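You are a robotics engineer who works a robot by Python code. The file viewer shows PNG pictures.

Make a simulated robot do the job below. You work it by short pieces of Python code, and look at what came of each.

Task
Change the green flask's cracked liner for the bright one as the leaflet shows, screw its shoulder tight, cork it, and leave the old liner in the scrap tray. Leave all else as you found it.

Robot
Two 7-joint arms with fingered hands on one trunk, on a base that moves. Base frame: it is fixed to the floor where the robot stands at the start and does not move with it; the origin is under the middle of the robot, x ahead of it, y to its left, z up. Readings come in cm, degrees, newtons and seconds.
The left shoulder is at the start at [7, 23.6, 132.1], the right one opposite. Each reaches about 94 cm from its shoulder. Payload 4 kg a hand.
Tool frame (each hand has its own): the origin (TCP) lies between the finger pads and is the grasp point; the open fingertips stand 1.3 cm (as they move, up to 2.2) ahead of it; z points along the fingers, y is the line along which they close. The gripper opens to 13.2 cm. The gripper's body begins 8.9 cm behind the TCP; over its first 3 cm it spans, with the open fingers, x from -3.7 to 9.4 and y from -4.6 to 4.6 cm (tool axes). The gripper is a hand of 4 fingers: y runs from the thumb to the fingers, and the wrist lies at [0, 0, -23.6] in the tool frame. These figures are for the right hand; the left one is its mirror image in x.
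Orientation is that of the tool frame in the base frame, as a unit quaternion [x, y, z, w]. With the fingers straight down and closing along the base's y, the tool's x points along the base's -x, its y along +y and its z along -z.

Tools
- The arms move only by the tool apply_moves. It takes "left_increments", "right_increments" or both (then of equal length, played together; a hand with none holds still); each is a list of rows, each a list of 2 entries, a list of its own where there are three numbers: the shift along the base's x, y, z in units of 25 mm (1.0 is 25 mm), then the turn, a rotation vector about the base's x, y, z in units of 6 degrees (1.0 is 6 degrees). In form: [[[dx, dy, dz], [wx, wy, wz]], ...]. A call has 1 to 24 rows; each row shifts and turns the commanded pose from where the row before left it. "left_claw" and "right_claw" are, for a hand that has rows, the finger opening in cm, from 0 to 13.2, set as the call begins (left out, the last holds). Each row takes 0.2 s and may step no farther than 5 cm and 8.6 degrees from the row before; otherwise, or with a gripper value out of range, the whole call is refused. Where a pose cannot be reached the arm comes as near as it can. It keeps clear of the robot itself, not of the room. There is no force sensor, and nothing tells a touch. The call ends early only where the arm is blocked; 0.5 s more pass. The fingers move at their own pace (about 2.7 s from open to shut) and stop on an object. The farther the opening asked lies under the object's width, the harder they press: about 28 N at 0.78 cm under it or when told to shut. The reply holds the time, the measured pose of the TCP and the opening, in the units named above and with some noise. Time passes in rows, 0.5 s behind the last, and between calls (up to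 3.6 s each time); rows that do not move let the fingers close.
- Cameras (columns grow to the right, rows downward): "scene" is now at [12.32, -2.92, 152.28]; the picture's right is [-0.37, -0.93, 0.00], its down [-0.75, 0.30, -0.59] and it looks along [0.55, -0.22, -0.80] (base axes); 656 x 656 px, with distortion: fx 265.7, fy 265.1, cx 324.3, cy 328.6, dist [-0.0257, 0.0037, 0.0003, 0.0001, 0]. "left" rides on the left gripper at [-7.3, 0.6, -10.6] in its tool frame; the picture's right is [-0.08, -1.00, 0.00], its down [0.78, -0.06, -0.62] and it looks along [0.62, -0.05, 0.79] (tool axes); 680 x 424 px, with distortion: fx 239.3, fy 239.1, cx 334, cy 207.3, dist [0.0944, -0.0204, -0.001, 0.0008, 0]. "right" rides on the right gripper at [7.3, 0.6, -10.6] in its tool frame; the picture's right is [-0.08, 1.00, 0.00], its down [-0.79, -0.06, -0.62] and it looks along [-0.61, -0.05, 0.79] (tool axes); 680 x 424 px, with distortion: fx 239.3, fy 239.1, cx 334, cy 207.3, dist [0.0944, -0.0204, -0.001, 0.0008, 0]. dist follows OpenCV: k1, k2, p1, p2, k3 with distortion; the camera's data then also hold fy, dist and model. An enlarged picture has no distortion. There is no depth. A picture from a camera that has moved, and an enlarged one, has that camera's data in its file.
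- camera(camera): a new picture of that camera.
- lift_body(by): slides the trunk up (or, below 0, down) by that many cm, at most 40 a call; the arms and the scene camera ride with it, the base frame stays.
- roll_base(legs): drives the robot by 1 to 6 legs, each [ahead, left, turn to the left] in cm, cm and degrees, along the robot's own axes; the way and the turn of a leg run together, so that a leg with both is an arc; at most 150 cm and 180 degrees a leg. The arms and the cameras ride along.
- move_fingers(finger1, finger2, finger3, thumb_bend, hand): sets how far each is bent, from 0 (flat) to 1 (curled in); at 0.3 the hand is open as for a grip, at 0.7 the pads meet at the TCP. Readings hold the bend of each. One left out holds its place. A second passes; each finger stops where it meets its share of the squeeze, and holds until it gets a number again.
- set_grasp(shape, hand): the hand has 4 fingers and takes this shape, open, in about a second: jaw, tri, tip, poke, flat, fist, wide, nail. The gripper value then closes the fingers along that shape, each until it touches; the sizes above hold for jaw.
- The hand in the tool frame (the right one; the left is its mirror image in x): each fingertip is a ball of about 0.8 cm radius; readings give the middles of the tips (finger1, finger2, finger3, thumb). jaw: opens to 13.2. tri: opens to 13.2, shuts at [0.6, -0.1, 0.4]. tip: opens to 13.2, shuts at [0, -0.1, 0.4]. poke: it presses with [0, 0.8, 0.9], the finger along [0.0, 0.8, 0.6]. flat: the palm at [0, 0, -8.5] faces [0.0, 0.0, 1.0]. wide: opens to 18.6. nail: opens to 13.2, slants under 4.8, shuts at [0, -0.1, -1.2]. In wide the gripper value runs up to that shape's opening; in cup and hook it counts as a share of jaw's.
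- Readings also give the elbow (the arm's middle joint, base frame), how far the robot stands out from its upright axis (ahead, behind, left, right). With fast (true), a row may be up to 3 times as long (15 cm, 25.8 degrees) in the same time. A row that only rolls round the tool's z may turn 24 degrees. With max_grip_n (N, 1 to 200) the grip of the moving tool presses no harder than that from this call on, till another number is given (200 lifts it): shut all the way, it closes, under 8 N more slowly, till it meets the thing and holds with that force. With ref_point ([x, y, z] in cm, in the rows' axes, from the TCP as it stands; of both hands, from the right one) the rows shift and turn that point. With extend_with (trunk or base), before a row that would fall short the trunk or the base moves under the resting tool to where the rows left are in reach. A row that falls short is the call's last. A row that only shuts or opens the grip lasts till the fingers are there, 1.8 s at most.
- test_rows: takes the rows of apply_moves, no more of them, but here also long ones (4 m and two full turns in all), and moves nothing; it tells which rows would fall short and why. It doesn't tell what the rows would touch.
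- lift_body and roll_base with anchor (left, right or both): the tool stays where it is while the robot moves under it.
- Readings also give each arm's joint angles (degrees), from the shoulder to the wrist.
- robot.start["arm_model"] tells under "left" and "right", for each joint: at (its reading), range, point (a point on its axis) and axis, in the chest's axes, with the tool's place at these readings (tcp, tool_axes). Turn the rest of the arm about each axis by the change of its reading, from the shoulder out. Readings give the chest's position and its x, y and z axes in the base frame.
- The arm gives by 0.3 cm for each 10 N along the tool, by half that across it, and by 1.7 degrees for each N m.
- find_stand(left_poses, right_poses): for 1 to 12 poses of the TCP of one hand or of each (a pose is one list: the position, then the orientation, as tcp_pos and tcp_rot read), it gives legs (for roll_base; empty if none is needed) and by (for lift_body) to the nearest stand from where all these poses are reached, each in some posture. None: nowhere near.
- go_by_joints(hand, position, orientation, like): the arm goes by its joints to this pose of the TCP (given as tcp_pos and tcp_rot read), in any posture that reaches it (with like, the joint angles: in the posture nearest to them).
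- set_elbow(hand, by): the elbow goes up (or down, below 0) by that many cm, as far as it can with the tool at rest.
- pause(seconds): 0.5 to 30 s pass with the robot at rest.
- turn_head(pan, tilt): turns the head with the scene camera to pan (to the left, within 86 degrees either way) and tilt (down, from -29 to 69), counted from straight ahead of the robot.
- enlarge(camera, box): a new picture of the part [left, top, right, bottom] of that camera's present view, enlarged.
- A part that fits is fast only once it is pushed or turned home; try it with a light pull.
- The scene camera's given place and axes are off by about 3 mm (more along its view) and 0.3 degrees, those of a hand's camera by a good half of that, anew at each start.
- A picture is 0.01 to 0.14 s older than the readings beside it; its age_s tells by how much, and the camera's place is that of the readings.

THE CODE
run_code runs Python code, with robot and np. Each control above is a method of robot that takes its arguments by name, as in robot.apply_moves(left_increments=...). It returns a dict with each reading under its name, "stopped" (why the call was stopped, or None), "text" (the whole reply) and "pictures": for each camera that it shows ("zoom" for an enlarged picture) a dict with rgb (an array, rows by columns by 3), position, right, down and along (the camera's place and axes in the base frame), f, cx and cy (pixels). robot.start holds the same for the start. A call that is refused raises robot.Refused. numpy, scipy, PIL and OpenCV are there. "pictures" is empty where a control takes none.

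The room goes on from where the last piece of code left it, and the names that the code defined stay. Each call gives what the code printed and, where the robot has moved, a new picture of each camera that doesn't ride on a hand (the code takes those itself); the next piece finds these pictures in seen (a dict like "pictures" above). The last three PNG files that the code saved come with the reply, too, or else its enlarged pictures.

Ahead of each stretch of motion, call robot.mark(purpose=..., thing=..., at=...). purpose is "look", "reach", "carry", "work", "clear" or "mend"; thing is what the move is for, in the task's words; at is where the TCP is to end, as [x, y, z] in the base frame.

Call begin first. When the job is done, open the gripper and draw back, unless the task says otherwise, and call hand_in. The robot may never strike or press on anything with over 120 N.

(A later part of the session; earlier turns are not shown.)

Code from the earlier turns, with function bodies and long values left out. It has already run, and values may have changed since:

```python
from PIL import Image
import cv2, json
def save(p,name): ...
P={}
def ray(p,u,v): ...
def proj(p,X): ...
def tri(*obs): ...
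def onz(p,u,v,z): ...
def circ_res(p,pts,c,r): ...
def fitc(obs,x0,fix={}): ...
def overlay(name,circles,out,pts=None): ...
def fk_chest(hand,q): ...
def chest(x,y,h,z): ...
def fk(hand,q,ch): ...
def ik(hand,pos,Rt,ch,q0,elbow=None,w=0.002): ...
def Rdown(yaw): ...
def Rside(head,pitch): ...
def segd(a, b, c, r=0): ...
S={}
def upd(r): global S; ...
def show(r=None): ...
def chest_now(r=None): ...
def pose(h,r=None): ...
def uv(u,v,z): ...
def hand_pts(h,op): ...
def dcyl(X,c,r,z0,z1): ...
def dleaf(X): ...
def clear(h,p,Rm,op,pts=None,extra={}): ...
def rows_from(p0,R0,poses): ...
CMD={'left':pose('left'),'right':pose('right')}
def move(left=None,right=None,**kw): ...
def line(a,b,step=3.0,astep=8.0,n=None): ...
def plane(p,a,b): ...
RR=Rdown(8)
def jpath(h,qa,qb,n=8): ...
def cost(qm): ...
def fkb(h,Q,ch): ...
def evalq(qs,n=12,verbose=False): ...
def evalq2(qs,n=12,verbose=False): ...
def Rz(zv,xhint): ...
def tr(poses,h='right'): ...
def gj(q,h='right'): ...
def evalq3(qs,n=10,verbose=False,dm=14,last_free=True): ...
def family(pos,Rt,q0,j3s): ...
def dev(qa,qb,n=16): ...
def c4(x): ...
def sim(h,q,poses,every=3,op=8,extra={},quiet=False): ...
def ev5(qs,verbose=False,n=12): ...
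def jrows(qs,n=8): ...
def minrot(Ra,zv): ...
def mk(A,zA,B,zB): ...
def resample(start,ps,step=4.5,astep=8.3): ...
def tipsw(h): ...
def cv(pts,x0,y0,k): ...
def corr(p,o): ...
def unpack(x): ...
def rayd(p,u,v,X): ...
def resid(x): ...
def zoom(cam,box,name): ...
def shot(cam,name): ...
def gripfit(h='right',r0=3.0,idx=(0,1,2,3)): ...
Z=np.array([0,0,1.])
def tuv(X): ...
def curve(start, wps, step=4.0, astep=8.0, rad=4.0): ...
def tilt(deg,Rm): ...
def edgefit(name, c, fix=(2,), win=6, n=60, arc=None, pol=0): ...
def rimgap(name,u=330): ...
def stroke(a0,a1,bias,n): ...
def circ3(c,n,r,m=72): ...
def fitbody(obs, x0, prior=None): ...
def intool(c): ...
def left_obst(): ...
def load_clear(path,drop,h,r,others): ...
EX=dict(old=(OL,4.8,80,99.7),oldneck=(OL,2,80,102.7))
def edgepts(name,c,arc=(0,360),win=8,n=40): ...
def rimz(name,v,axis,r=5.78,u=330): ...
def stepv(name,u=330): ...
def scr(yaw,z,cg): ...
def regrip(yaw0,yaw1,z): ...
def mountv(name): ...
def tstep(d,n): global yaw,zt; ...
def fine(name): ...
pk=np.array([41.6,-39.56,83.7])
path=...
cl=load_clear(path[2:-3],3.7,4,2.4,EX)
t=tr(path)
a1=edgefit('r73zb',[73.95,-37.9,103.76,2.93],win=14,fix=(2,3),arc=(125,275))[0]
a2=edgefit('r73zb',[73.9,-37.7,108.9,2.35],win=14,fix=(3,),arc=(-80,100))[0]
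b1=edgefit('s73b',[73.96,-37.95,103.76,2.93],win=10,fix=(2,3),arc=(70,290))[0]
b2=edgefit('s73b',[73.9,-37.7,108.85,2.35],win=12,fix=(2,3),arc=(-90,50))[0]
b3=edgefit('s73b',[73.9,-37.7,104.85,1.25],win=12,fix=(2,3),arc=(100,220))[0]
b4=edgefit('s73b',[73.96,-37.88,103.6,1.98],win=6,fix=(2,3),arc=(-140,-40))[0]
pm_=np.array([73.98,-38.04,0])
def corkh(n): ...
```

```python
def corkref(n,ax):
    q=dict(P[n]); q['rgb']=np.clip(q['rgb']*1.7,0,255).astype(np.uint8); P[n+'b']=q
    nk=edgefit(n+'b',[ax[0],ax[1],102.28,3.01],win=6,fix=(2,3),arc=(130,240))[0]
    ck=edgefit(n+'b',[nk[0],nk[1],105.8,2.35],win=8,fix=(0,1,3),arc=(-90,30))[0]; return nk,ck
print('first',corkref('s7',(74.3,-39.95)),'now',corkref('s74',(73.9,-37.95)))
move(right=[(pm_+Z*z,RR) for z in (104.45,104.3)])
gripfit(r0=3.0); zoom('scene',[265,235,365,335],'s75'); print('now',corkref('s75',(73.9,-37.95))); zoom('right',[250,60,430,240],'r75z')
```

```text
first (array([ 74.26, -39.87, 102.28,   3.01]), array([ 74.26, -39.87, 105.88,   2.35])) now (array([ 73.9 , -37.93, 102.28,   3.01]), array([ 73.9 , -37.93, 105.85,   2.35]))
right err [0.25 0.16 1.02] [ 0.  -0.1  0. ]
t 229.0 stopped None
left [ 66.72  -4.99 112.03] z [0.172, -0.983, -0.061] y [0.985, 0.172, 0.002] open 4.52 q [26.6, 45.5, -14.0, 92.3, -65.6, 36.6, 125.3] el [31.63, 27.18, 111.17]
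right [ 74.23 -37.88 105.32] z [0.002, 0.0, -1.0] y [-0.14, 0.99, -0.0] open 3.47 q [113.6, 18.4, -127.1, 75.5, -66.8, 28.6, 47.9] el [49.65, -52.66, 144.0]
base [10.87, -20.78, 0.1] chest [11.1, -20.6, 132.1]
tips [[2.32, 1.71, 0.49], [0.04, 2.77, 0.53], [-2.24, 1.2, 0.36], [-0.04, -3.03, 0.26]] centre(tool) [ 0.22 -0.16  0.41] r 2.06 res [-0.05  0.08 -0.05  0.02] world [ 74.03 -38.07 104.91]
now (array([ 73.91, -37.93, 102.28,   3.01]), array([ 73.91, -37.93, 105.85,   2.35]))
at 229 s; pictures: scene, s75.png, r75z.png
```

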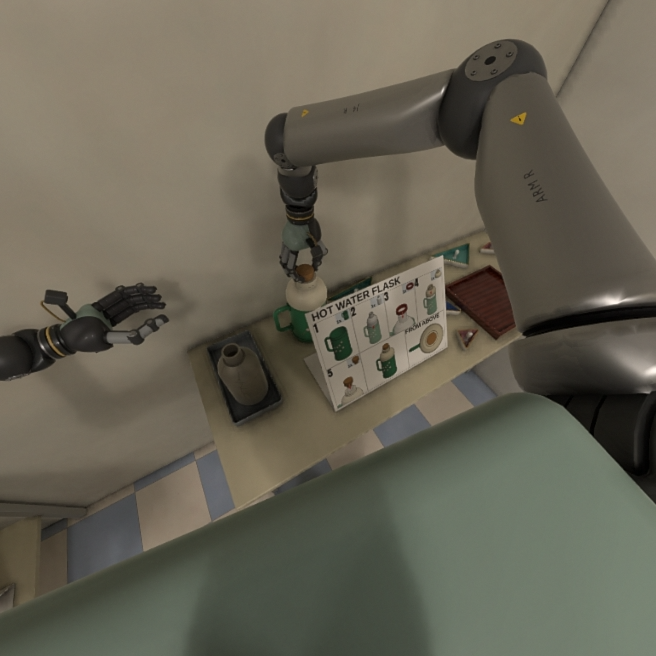

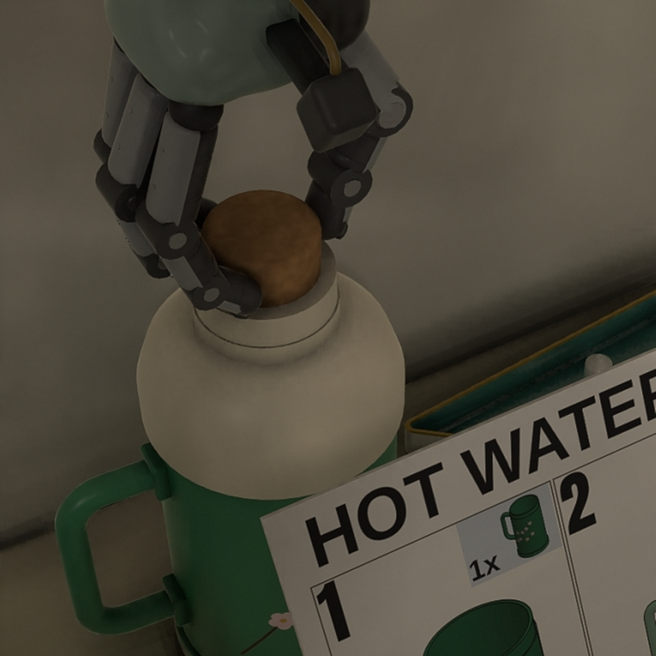

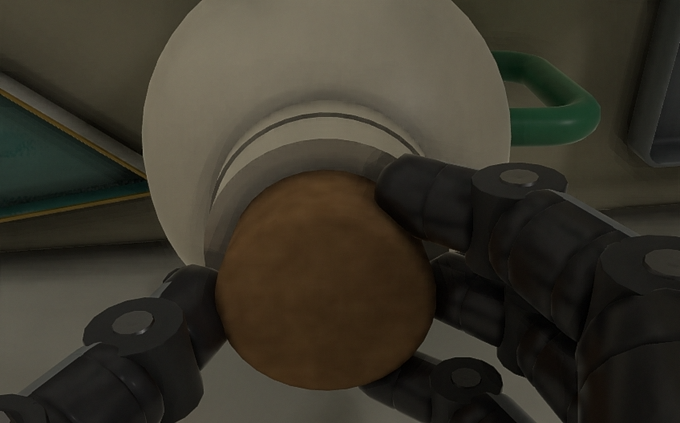

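```python
robot.mark(purpose='work',thing='cork (light pull)',at=[74.0,-38.0,105.4])
move(right=[(pm_+Z*z,RR) for z in (104.8,105.1,105.3)])
zoom('scene',[265,235,365,335],'s76'); print('now',corkref('s76',(73.9,-37.95))); zoom('right',[250,60,430,240],'r76z')
def seamv(n):
    g=cv2.GaussianBlur(P[n]['rgb'].astype(np.float32),(0,0),1.0)[:,318:338].mean(1).sum(1); k=100+np.argmin(g[100:132]); w=np.maximum(g[k-6:k+7].max()-g[k-6:k+7]-20,0); return round(float((w*np.arange(k-6,k+7)).sum()/w.sum()),2)
print([seamv(n) for n in ('r74z','r75z','r76z')])
```

```text
right err [0.18 0.02 0.13] [-0.2  0.1  0.1]
t 230.7 stopped None
left [ 66.81  -4.9  112.04] z [0.17, -0.984, -0.061] y [0.985, 0.171, 0.0] open 4.52 q [26.5, 45.5, -13.8, 92.6, -65.5, 36.6, 125.4] el [31.64, 27.24, 111.02]
right [ 74.16 -38.02 105.43] z [-0.002, -0.004, -1.0] y [-0.142, 0.99, -0.004] open 3.47 q [114.1, 18.7, -126.8, 76.2, -67.3, 28.5, 48.0] el [49.49, -52.78, 144.08]
base [10.88, -20.78, 0.1] chest [11.4, -20.6, 132.05]
now (array([ 73.92, -37.94, 102.28,   3.01]), array([ 73.92, -37.94, 105.9 ,   2.35]))
[114.44, 114.37, 116.83]
at 231 s; pictures: scene, s76.png, r76z.png
```

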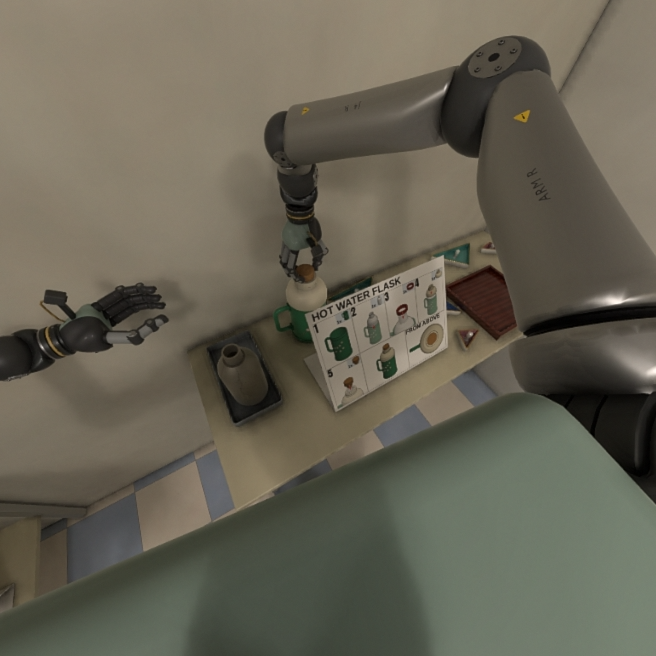

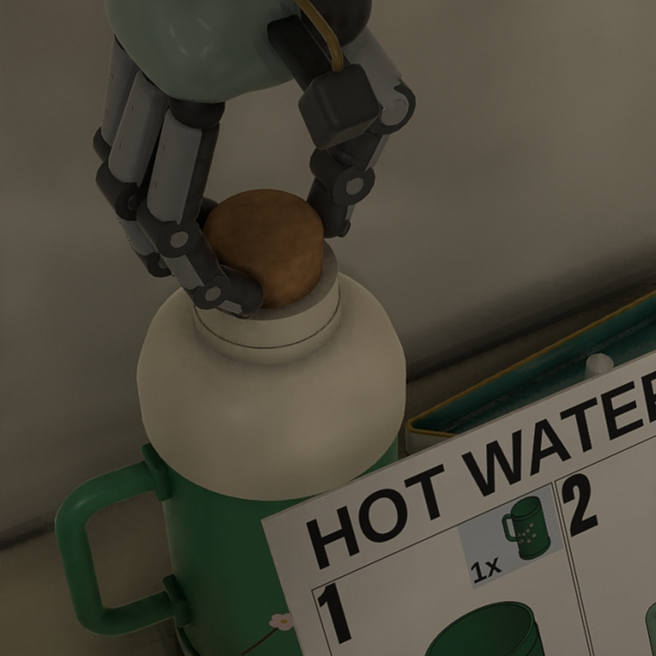

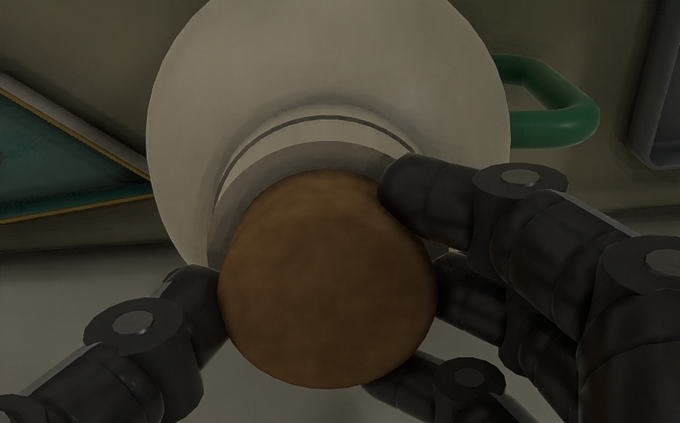

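```python
move(right=[(pm_+Z*z,RR) for z in (105.45,105.6)])
zoom('scene',[265,235,365,335],'s77'); print('now',corkref('s77',(73.9,-37.95))); zoom('right',[250,60,430,240],'r77z'); print(seamv('r77z'))
```

```text
right err [ 0.12 -0.05 -0.03] [-0.2  0.1  0.1]
t 231.4 stopped None
left [ 66.81  -4.9  112.03] z [0.17, -0.984, -0.061] y [0.985, 0.171, 0.0] open 4.52 q [26.5, 45.5, -13.8, 92.6, -65.5, 36.6, 125.4] el [31.64, 27.24, 111.02]
right [ 74.1  -38.09 105.57] z [-0.002, -0.004, -1.0] y [-0.142, 0.99, -0.004] open 3.47 q [114.3, 18.8, -126.8, 76.3, -67.5, 28.7, 47.9] el [49.69, -53.21, 144.2]
base [10.87, -20.78, 0.1] chest [11.4, -20.6, 132.05]
now (array([ 73.92, -37.95, 102.28,   3.01]), array([ 73.92, -37.95, 106.17,   2.35]))
114.71
at 232 s; pictures: scene, s77.png, r77z.png
```

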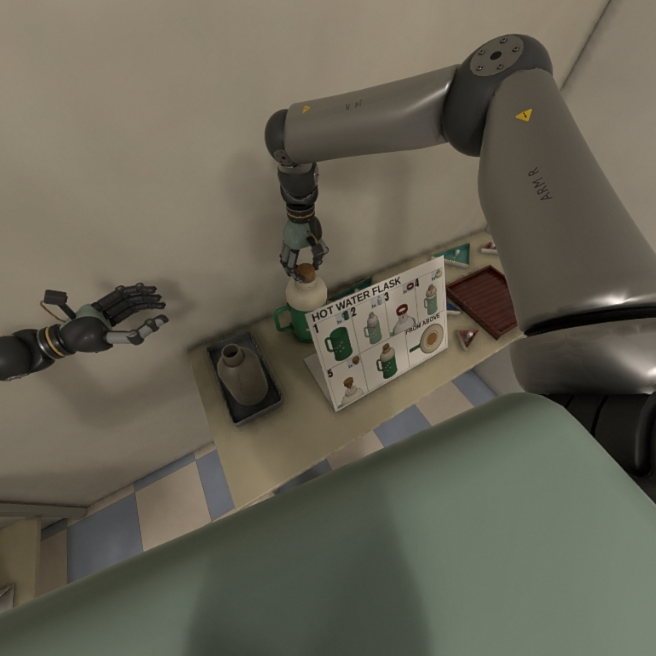

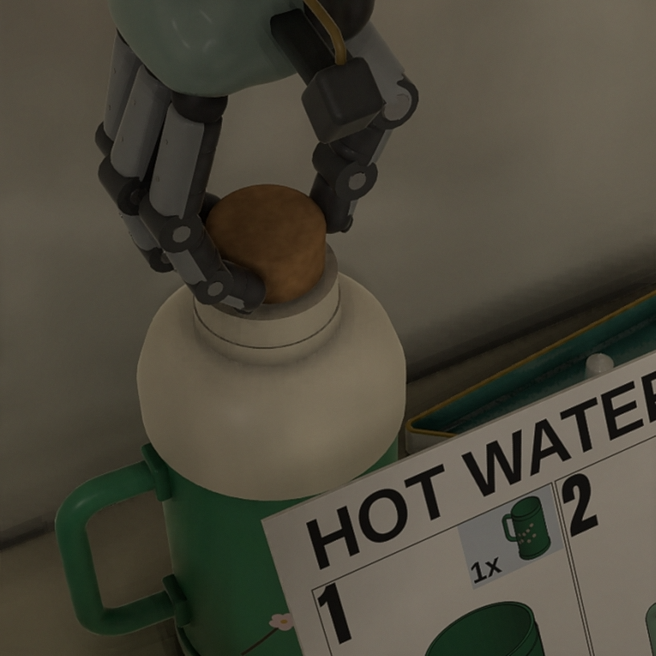

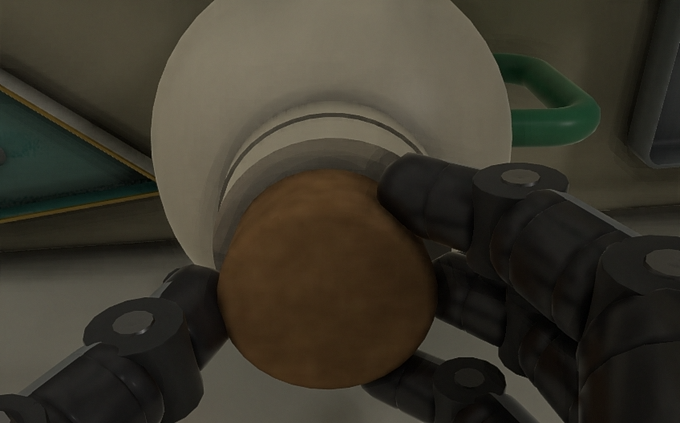

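```python
def corkm(name,zg):
    zoom('scene',[280,243,330,293],name); q=dict(P[name]); q['rgb']=np.clip(q['rgb']*1.7,0,255).astype(np.uint8); P[name+'b']=q
    nk=edgefit(name+'b',[73.92,-37.95,102.28,3.01],win=10,fix=(2,3),arc=(130,240))[0]
    ck=edgefit(name+'b',[nk[0],nk[1],zg,2.35],win=14,fix=(0,1,3),arc=(-70,15))[0]
    c2=edgefit(name+'b',ck,win=8,fix=(2,3),arc=(-95,45))[0]
    print('cmd',CMD['right'][0][2].round(2),'seam',nk[:2],'top',ck[2],'top-cmd',round(ck[2]-CMD['right'][0][2],2),'xy',c2[:2]); return ck[2]
corkm('s78',106.17)
robot.mark(purpose='mend',thing='cork (came loose at the pull)',at=[74.0,-38.0,105.1])
move(right=[(pm_+Z*z,RR) for z in (106.2,107.0,107.7)]); corkm('s79',108.3)
pm_=np.array([73.96,-37.98,0])
move(right=[(pm_+Z*z,RR) for z in (107.0,106.2,105.6)]); corkm('s80',106.2)
```

```text
cmd 105.6 seam [ 73.91 -37.95] top 106.15 top-cmd 0.55 xy [ 73.85 -38.05]
right err [0.17 0.1  0.04] [-0.2  0.1  0.1]
t 232.6 stopped None
left [ 66.82  -4.9  112.02] z [0.17, -0.983, -0.063] y [0.985, 0.17, 0.0] open 4.52 q [26.5, 45.5, -13.9, 92.6, -65.5, 36.6, 125.4] el [31.64, 27.24, 111.02]
right [ 74.15 -37.94 107.74] z [-0.002, -0.004, -1.0] y [-0.142, 0.99, -0.004] open 3.41 q [116.2, 18.6, -126.3, 75.9, -69.3, 30.3, 47.1] el [49.07, -53.03, 145.39]
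base [10.87, -20.78, 0.1] chest [11.4, -20.6, 132.05]
cmd 107.7 seam [ 73.92 -37.95] top 108.21 top-cmd 0.51 xy [ 73.86 -38.04]
right err [ 0.2  -0.08  0.06] [-0.2  0.1  0.1]
t 233.5 stopped None
left [ 66.83  -4.91 112.03] z [0.172, -0.983, -0.063] y [0.985, 0.172, 0.0] open 4.52 q [26.5, 45.5, -13.8, 92.6, -65.5, 36.6, 125.4] el [31.64, 27.24, 111.02]
right [ 74.16 -38.06 105.66] z [-0.002, -0.004, -1.0] y [-0.142, 0.99, -0.004] open 3.41 q [114.1, 18.9, -126.3, 76.1, -68.1, 28.5, 47.6] el [49.37, -52.88, 144.2]
base [10.88, -20.78, 0.1] chest [11.42, -20.61, 132.05]
cmd 105.6 seam [ 73.91 -37.97] top 106.19 top-cmd 0.59 xy [ 73.84 -38.07]
at 234 s; pictures: scene, s78.png, s79.png, s80.png
```

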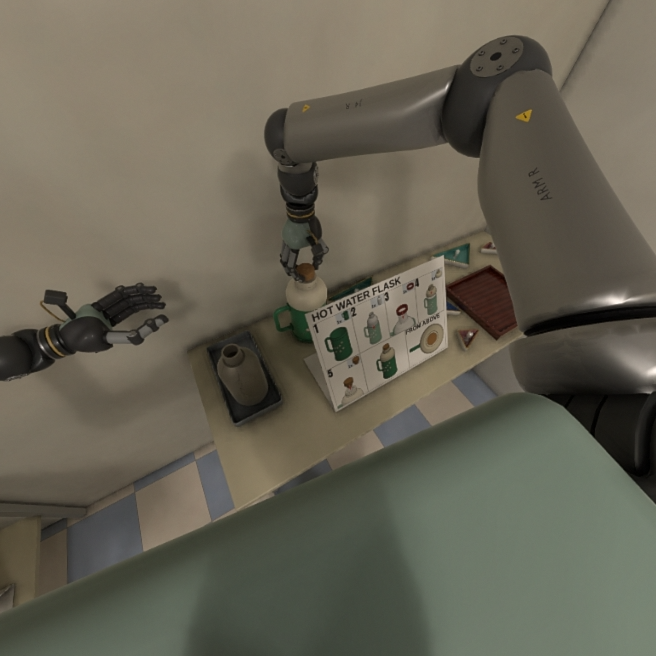

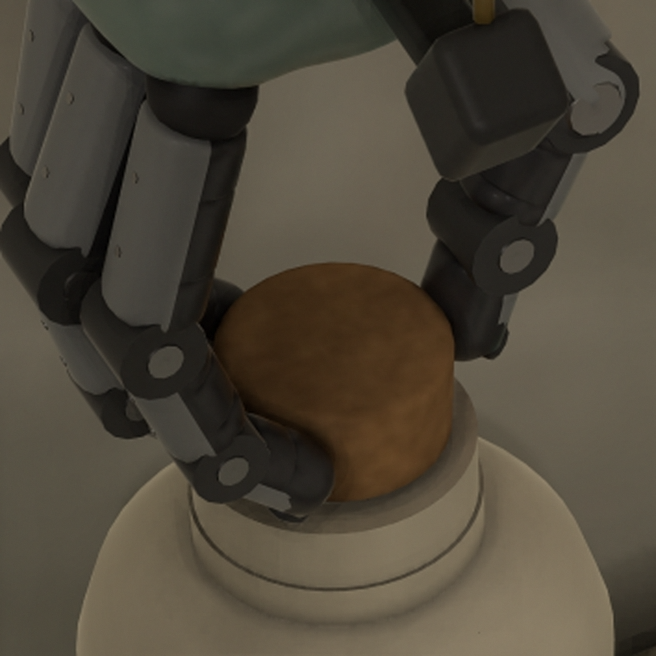

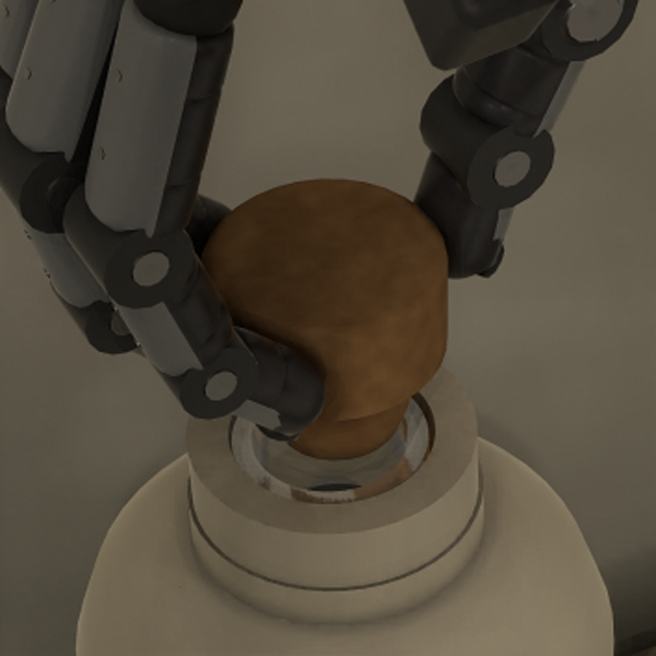

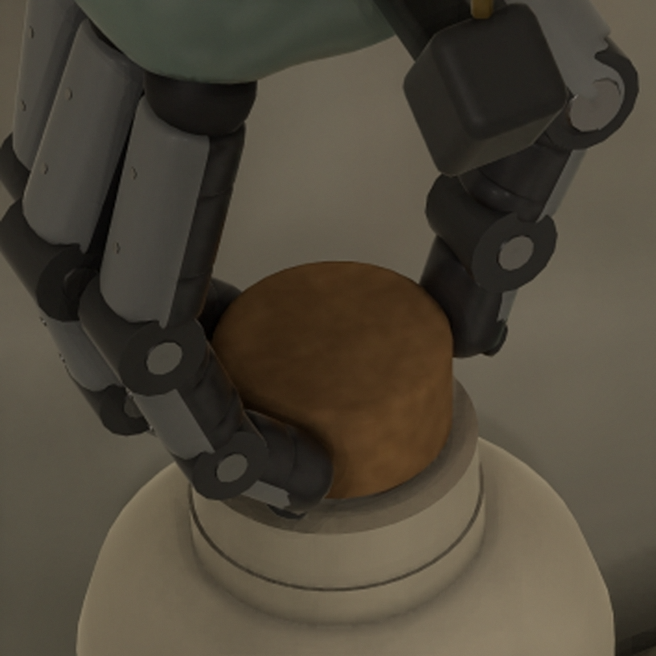

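```python
pm_=np.array([74.03,-37.87,0])
def ck(z,dy=0):
    o0=RR@np.array([0.22,-0.14,0]); Rm=Rdown(8+dy); return (pm_+o0-Rm@np.array([0.22,-0.14,0])+Z*z,Rm)
robot.mark(purpose='work',thing='cork (press home)',at=[74.0,-37.9,105.2])
move(right=[ck(105.35,-1),ck(105.05,-3),ck(104.75,-5),ck(104.45,-6),ck(104.2,-6),ck(104.2,-6)]); corkm('s81',105.85)
robot.mark(purpose='work',thing='cork (light pull)',at=[74.0,-37.9,105.4])
move(right=[ck(104.7,-6),ck(105.1,-6),ck(105.3,-6),ck(105.38,-6)]); corkm('s82',105.9)
```

```text
right err [0.07 0.09 0.98] [-0.1 -0.2  0.2]
t 234.9 stopped None
left [ 66.75  -4.95 111.98] z [0.171, -0.983, -0.064] y [0.985, 0.171, 0.002] open 4.52 q [26.7, 45.4, -14.1, 92.2, -65.6, 36.6, 125.2] el [31.22, 26.85, 111.12]
right [ 74.12 -37.8  105.18] z [0.004, -0.002, -1.0] y [-0.038, 0.999, -0.002] open 3.5 q [112.6, 18.9, -125.0, 75.1, -68.6, 27.2, 52.9] el [49.94, -52.88, 143.36]
base [10.87, -20.78, 0.1] chest [11.2, -20.69, 132.09]
cmd 104.2 seam [ 73.9  -37.93] top 105.76 top-cmd 1.56 xy [ 73.91 -37.88]
right err [ 0.03  0.04 -0.03] [-0.   0.1  0.1]
t 236.2 stopped None
left [ 66.85  -4.83 112.02] z [0.169, -0.984, -0.062] y [0.986, 0.169, 0.001] open 4.52 q [26.5, 45.5, -13.8, 92.7, -65.5, 36.6, 125.4] el [31.52, 27.09, 111.38]
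right [ 74.08 -37.85 105.35] z [-0.002, -0.0, -1.0] y [-0.036, 0.999, 0.0] open 3.5 q [112.9, 19.1, -124.7, 75.6, -69.1, 27.3, 53.0] el [49.72, -53.02, 143.96]
base [10.88, -20.78, 0.1] chest [11.38, -20.72, 132.05]
cmd 105.38 seam [ 73.91 -37.95] top 105.89 top-cmd 0.51 xy [ 73.94 -37.82]
at 236 s; pictures: scene, s81.png, s82.png
```

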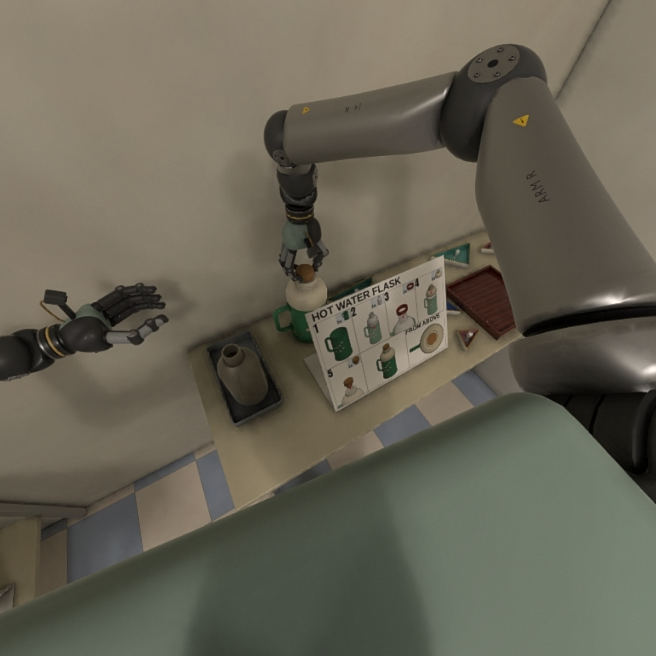

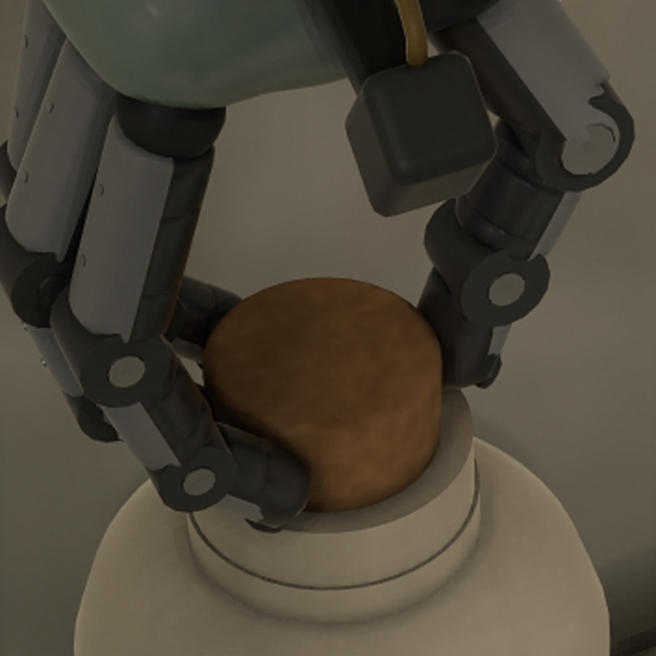

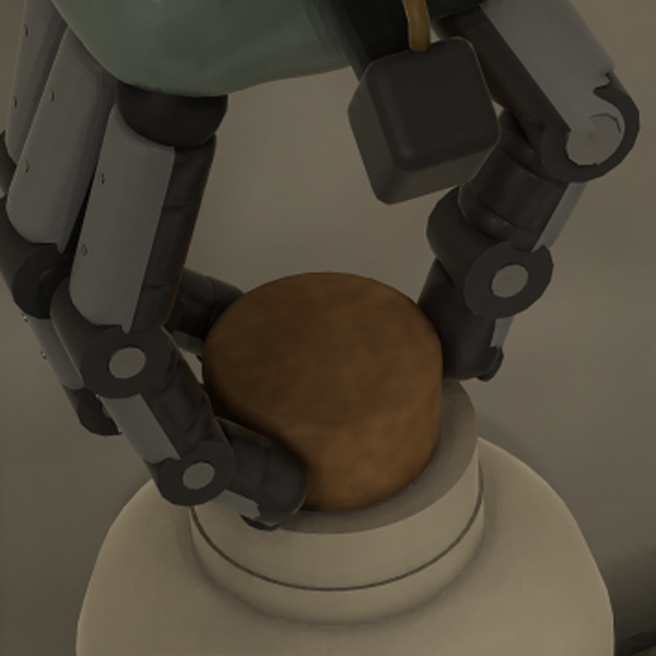

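```python
robot.mark(purpose='work',thing='cork (press home)',at=[74.0,-37.9,105.2])
move(right=[ck(105.0,-6),ck(104.6,-6),ck(104.35,-6),ck(104.35,-6),ck(104.8,-6),ck(105.1,-6)])
pend=np.array([55,-42,122.])
robot.mark(purpose='clear',thing='cork',at=pend.tolist())
move(right=[CMD['right']],right_claw=8.5)
print(S['right_fingertips']); corkm('s83',105.85)
```

```text
right err [ 0.19 -0.03  0.1 ] [0.1 0.1 0.1]
t 237.6 stopped None
left [ 66.91  -4.9  112.03] z [0.168, -0.984, -0.061] y [0.986, 0.168, 0.0] open 4.52 q [26.6, 45.5, -13.9, 92.5, -65.6, 36.6, 125.4] el [31.63, 27.17, 111.39]
right [ 74.24 -37.92 105.2 ] z [-0.002, 0.002, -1.0] y [-0.036, 0.999, 0.002] open 3.48 q [112.7, 19.2, -124.5, 75.3, -69.2, 27.3, 52.8] el [49.93, -53.07, 143.47]
base [10.88, -20.78, 0.1] chest [11.39, -20.72, 132.03]
right err [ 0.12 -0.03  0.01] [-0.1 -0.   0.1]
t 239.7 stopped None
left [ 66.86  -4.89 112.05] z [0.169, -0.984, -0.062] y [0.986, 0.169, 0.001] open 4.52 q [26.5, 45.5, -13.8, 92.6, -65.5, 36.6, 125.4] el [31.51, 26.96, 110.99]
right [ 74.17 -37.92 105.11] z [0.0, -0.002, -1.0] y [-0.036, 0.999, -0.002] open 8.5 q [112.6, 19.2, -124.5, 75.6, -69.1, 27.0, 53.0] el [49.93, -53.07, 143.47]
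base [10.87, -20.78, 0.1] chest [11.39, -20.72, 132.05]
[[2.29, 5.01, 0.48], [-0.05, 5.1, 0.47], [-2.35, 4.99, 0.46], [-0.03, -5.27, 0.34]]
cmd 105.1 seam [ 73.9  -37.95] top 105.74 top-cmd 0.64 xy [ 73.9  -37.93]
at 240 s; pictures: scene, s83.png
```

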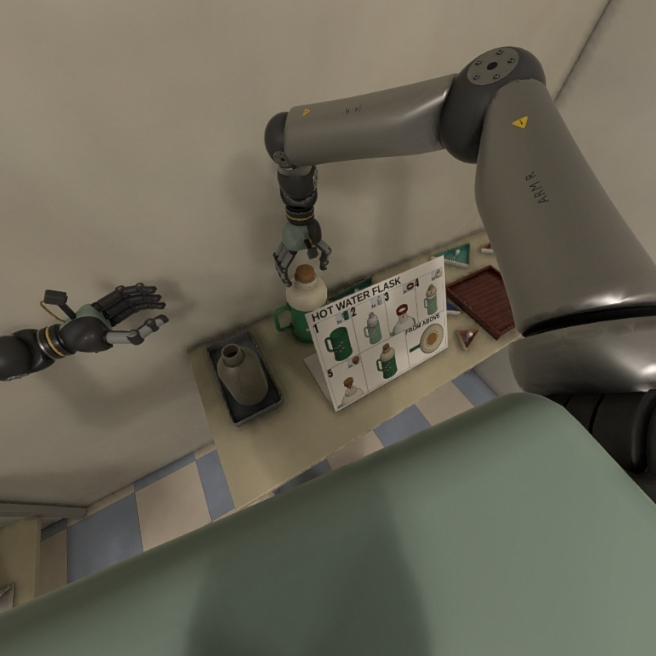

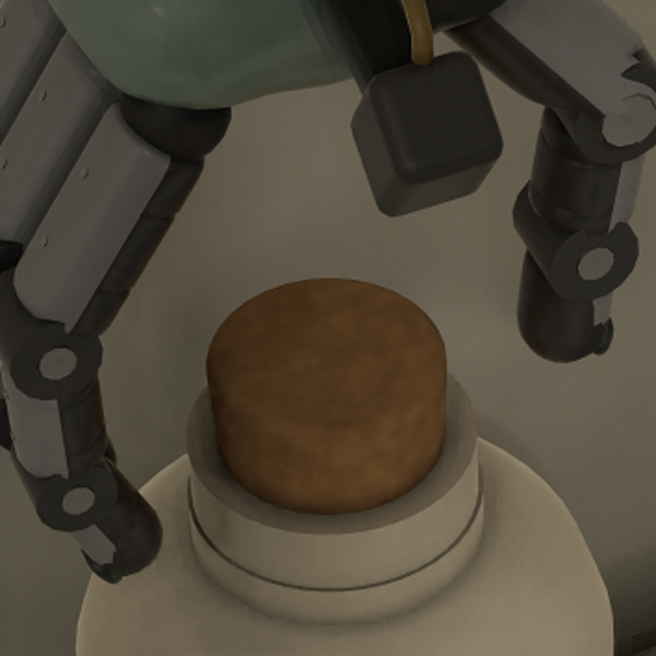

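```python
a=CMD['right']
pend=np.array([55.,-42.,122.])
robot.mark(purpose='clear',thing='cork',at=[float(v) for v in pend])
path=line(a,(a[0]+Z*4,a[1]),step=2)
path+=curve(path[-1],[(a[0]+Z*12,a[1]),(pend,RR)],step=4)
for p in path: print(np.round(p[0],1))
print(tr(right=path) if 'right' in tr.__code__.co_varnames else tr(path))
```

```text
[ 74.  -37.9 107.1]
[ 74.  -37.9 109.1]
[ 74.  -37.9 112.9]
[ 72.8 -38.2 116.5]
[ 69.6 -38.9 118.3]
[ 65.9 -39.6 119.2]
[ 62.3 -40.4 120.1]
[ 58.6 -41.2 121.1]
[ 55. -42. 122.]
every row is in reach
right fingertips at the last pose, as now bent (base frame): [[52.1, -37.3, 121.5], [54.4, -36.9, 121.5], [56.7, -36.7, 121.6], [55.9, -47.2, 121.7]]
at 240 s; pictures: scene
```

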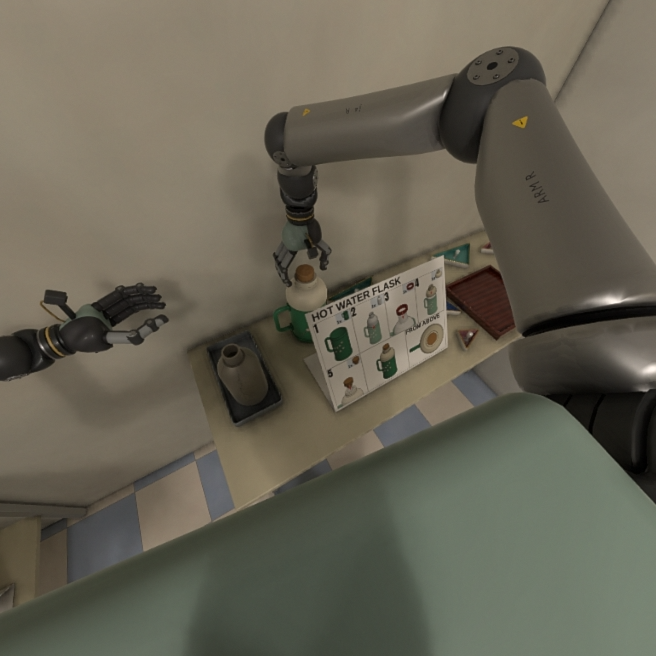

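```python
r=move(right=path)
try:
    print(r['text'][:1200])
except Exception as e:
    print(e)
zoom('scene',[180,220,520,480],'fin')
zoom('scene',[255,250,355,350],'fin2')
```

```text
right err [-0.03 -0.18 -0.09] [ 0.3 -0.4 -0.1]
t 242.0 stopped None
left [ 66.93  -4.92 112.1 ] z [0.172, -0.983, -0.063] y [0.985, 0.172, 0.0] open 4.52 q [26.8, 45.4, -14.0, 92.3, -65.6, 36.6, 125.4] el [31.86, 27.19, 111.14]
right [ 54.97 -42.18 121.91] z [0.008, 0.005, -1.0] y [-0.138, 0.99, 0.003] open 8.49 q [147.9, 39.4, -124.3, 119.4, -74.8, 39.5, 64.4] el [34.74, -64.18, 155.04]
base [10.87, -20.78, 0.1] chest [11.24, -20.72, 131.91]
time: 242.0
left_tcp_pos: [66.93, -4.92, 112.1]
left_tcp_rot: [0.469, 0.558, -0.44, 0.524]
left_opening: 4.52
left_shape: jaw
left_bend: [0.56, 0.56, 0.56, 0.56]
left_fingertips: [[-2.24, 3.07, 0.58], [0.03, 3.1, 0.58], [2.34, 3.14, 0.51], [-0.01, -3.29, 0.45]]
left_joint angles: [26.8, 45.4, -14.0, 92.3, -65.6, 36.6, 125.4]
left_elbow: [31.86, 27.19, 111.14]
right_tcp_pos: [54.97, -42.18, 121.91]
right_tcp_rot: [-0.069, 0.998, 0.002, 0.004]
right_opening: 8.49
right_shape: jaw
right_bend: [0.45, 0.44, 0.44, 0.44]
right_fingertips: [[2.29, 5.01, 0.48], [-0.05, 5.1, 0.47], [-2.35, 4.99, 0.46], [-0.03, -5.27, 0.34]]
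right_joint angles: [147.9, 39.4, -124.3, 119.4, -74.8, 39.5, 64.4]
right_elbow: [34.74, -64.18, 155.04]
right joints allow a turn about the tool's z of: [110.0, -240.0]
trunk travel left (down, up): [-80.0, 14.0]
robot x, y, heading: [10.87, -20.78, 0.1]
stands out: [61.9, 28.8, 55.5, 51.6]
chest position: [11.24, -20.72, 131.91]
chest axes: [[1.0, 0.0035, -0.0023], [-0.0035, 1.0, 0.0002], [0.0023, -0.0002, 1.0]]
head pan, tilt: [-21.9, 53.3]
at 242 s; pictures: scene, fin.png, fin2.png
```

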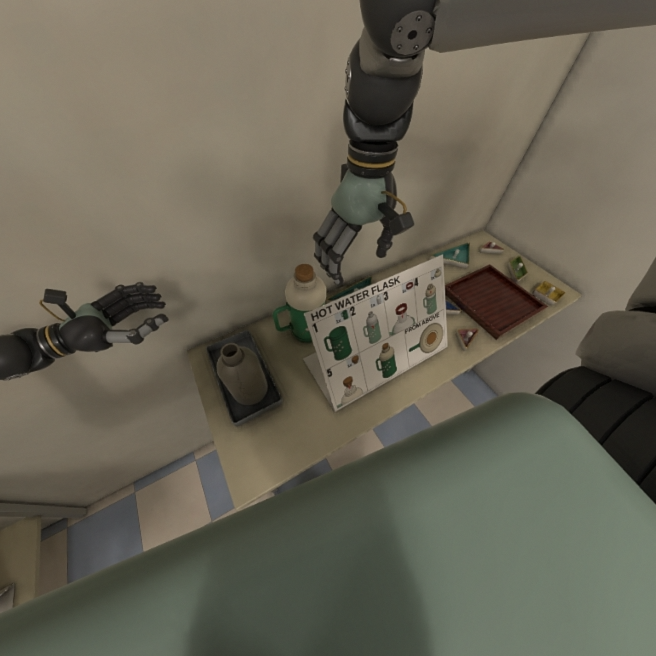

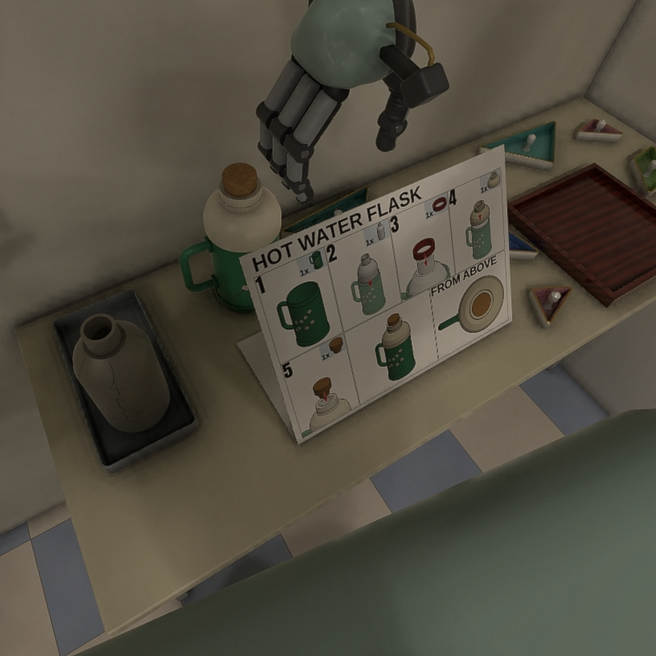

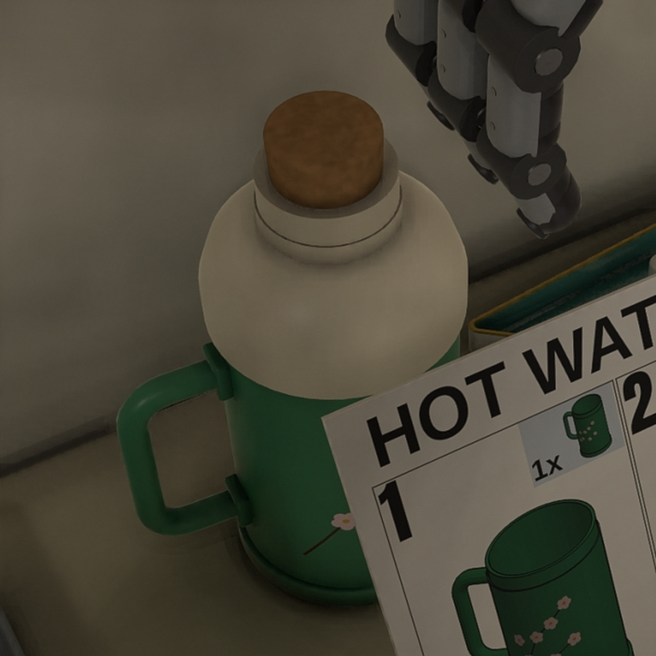

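Request:
hand_in()

```text
Handed in.
```

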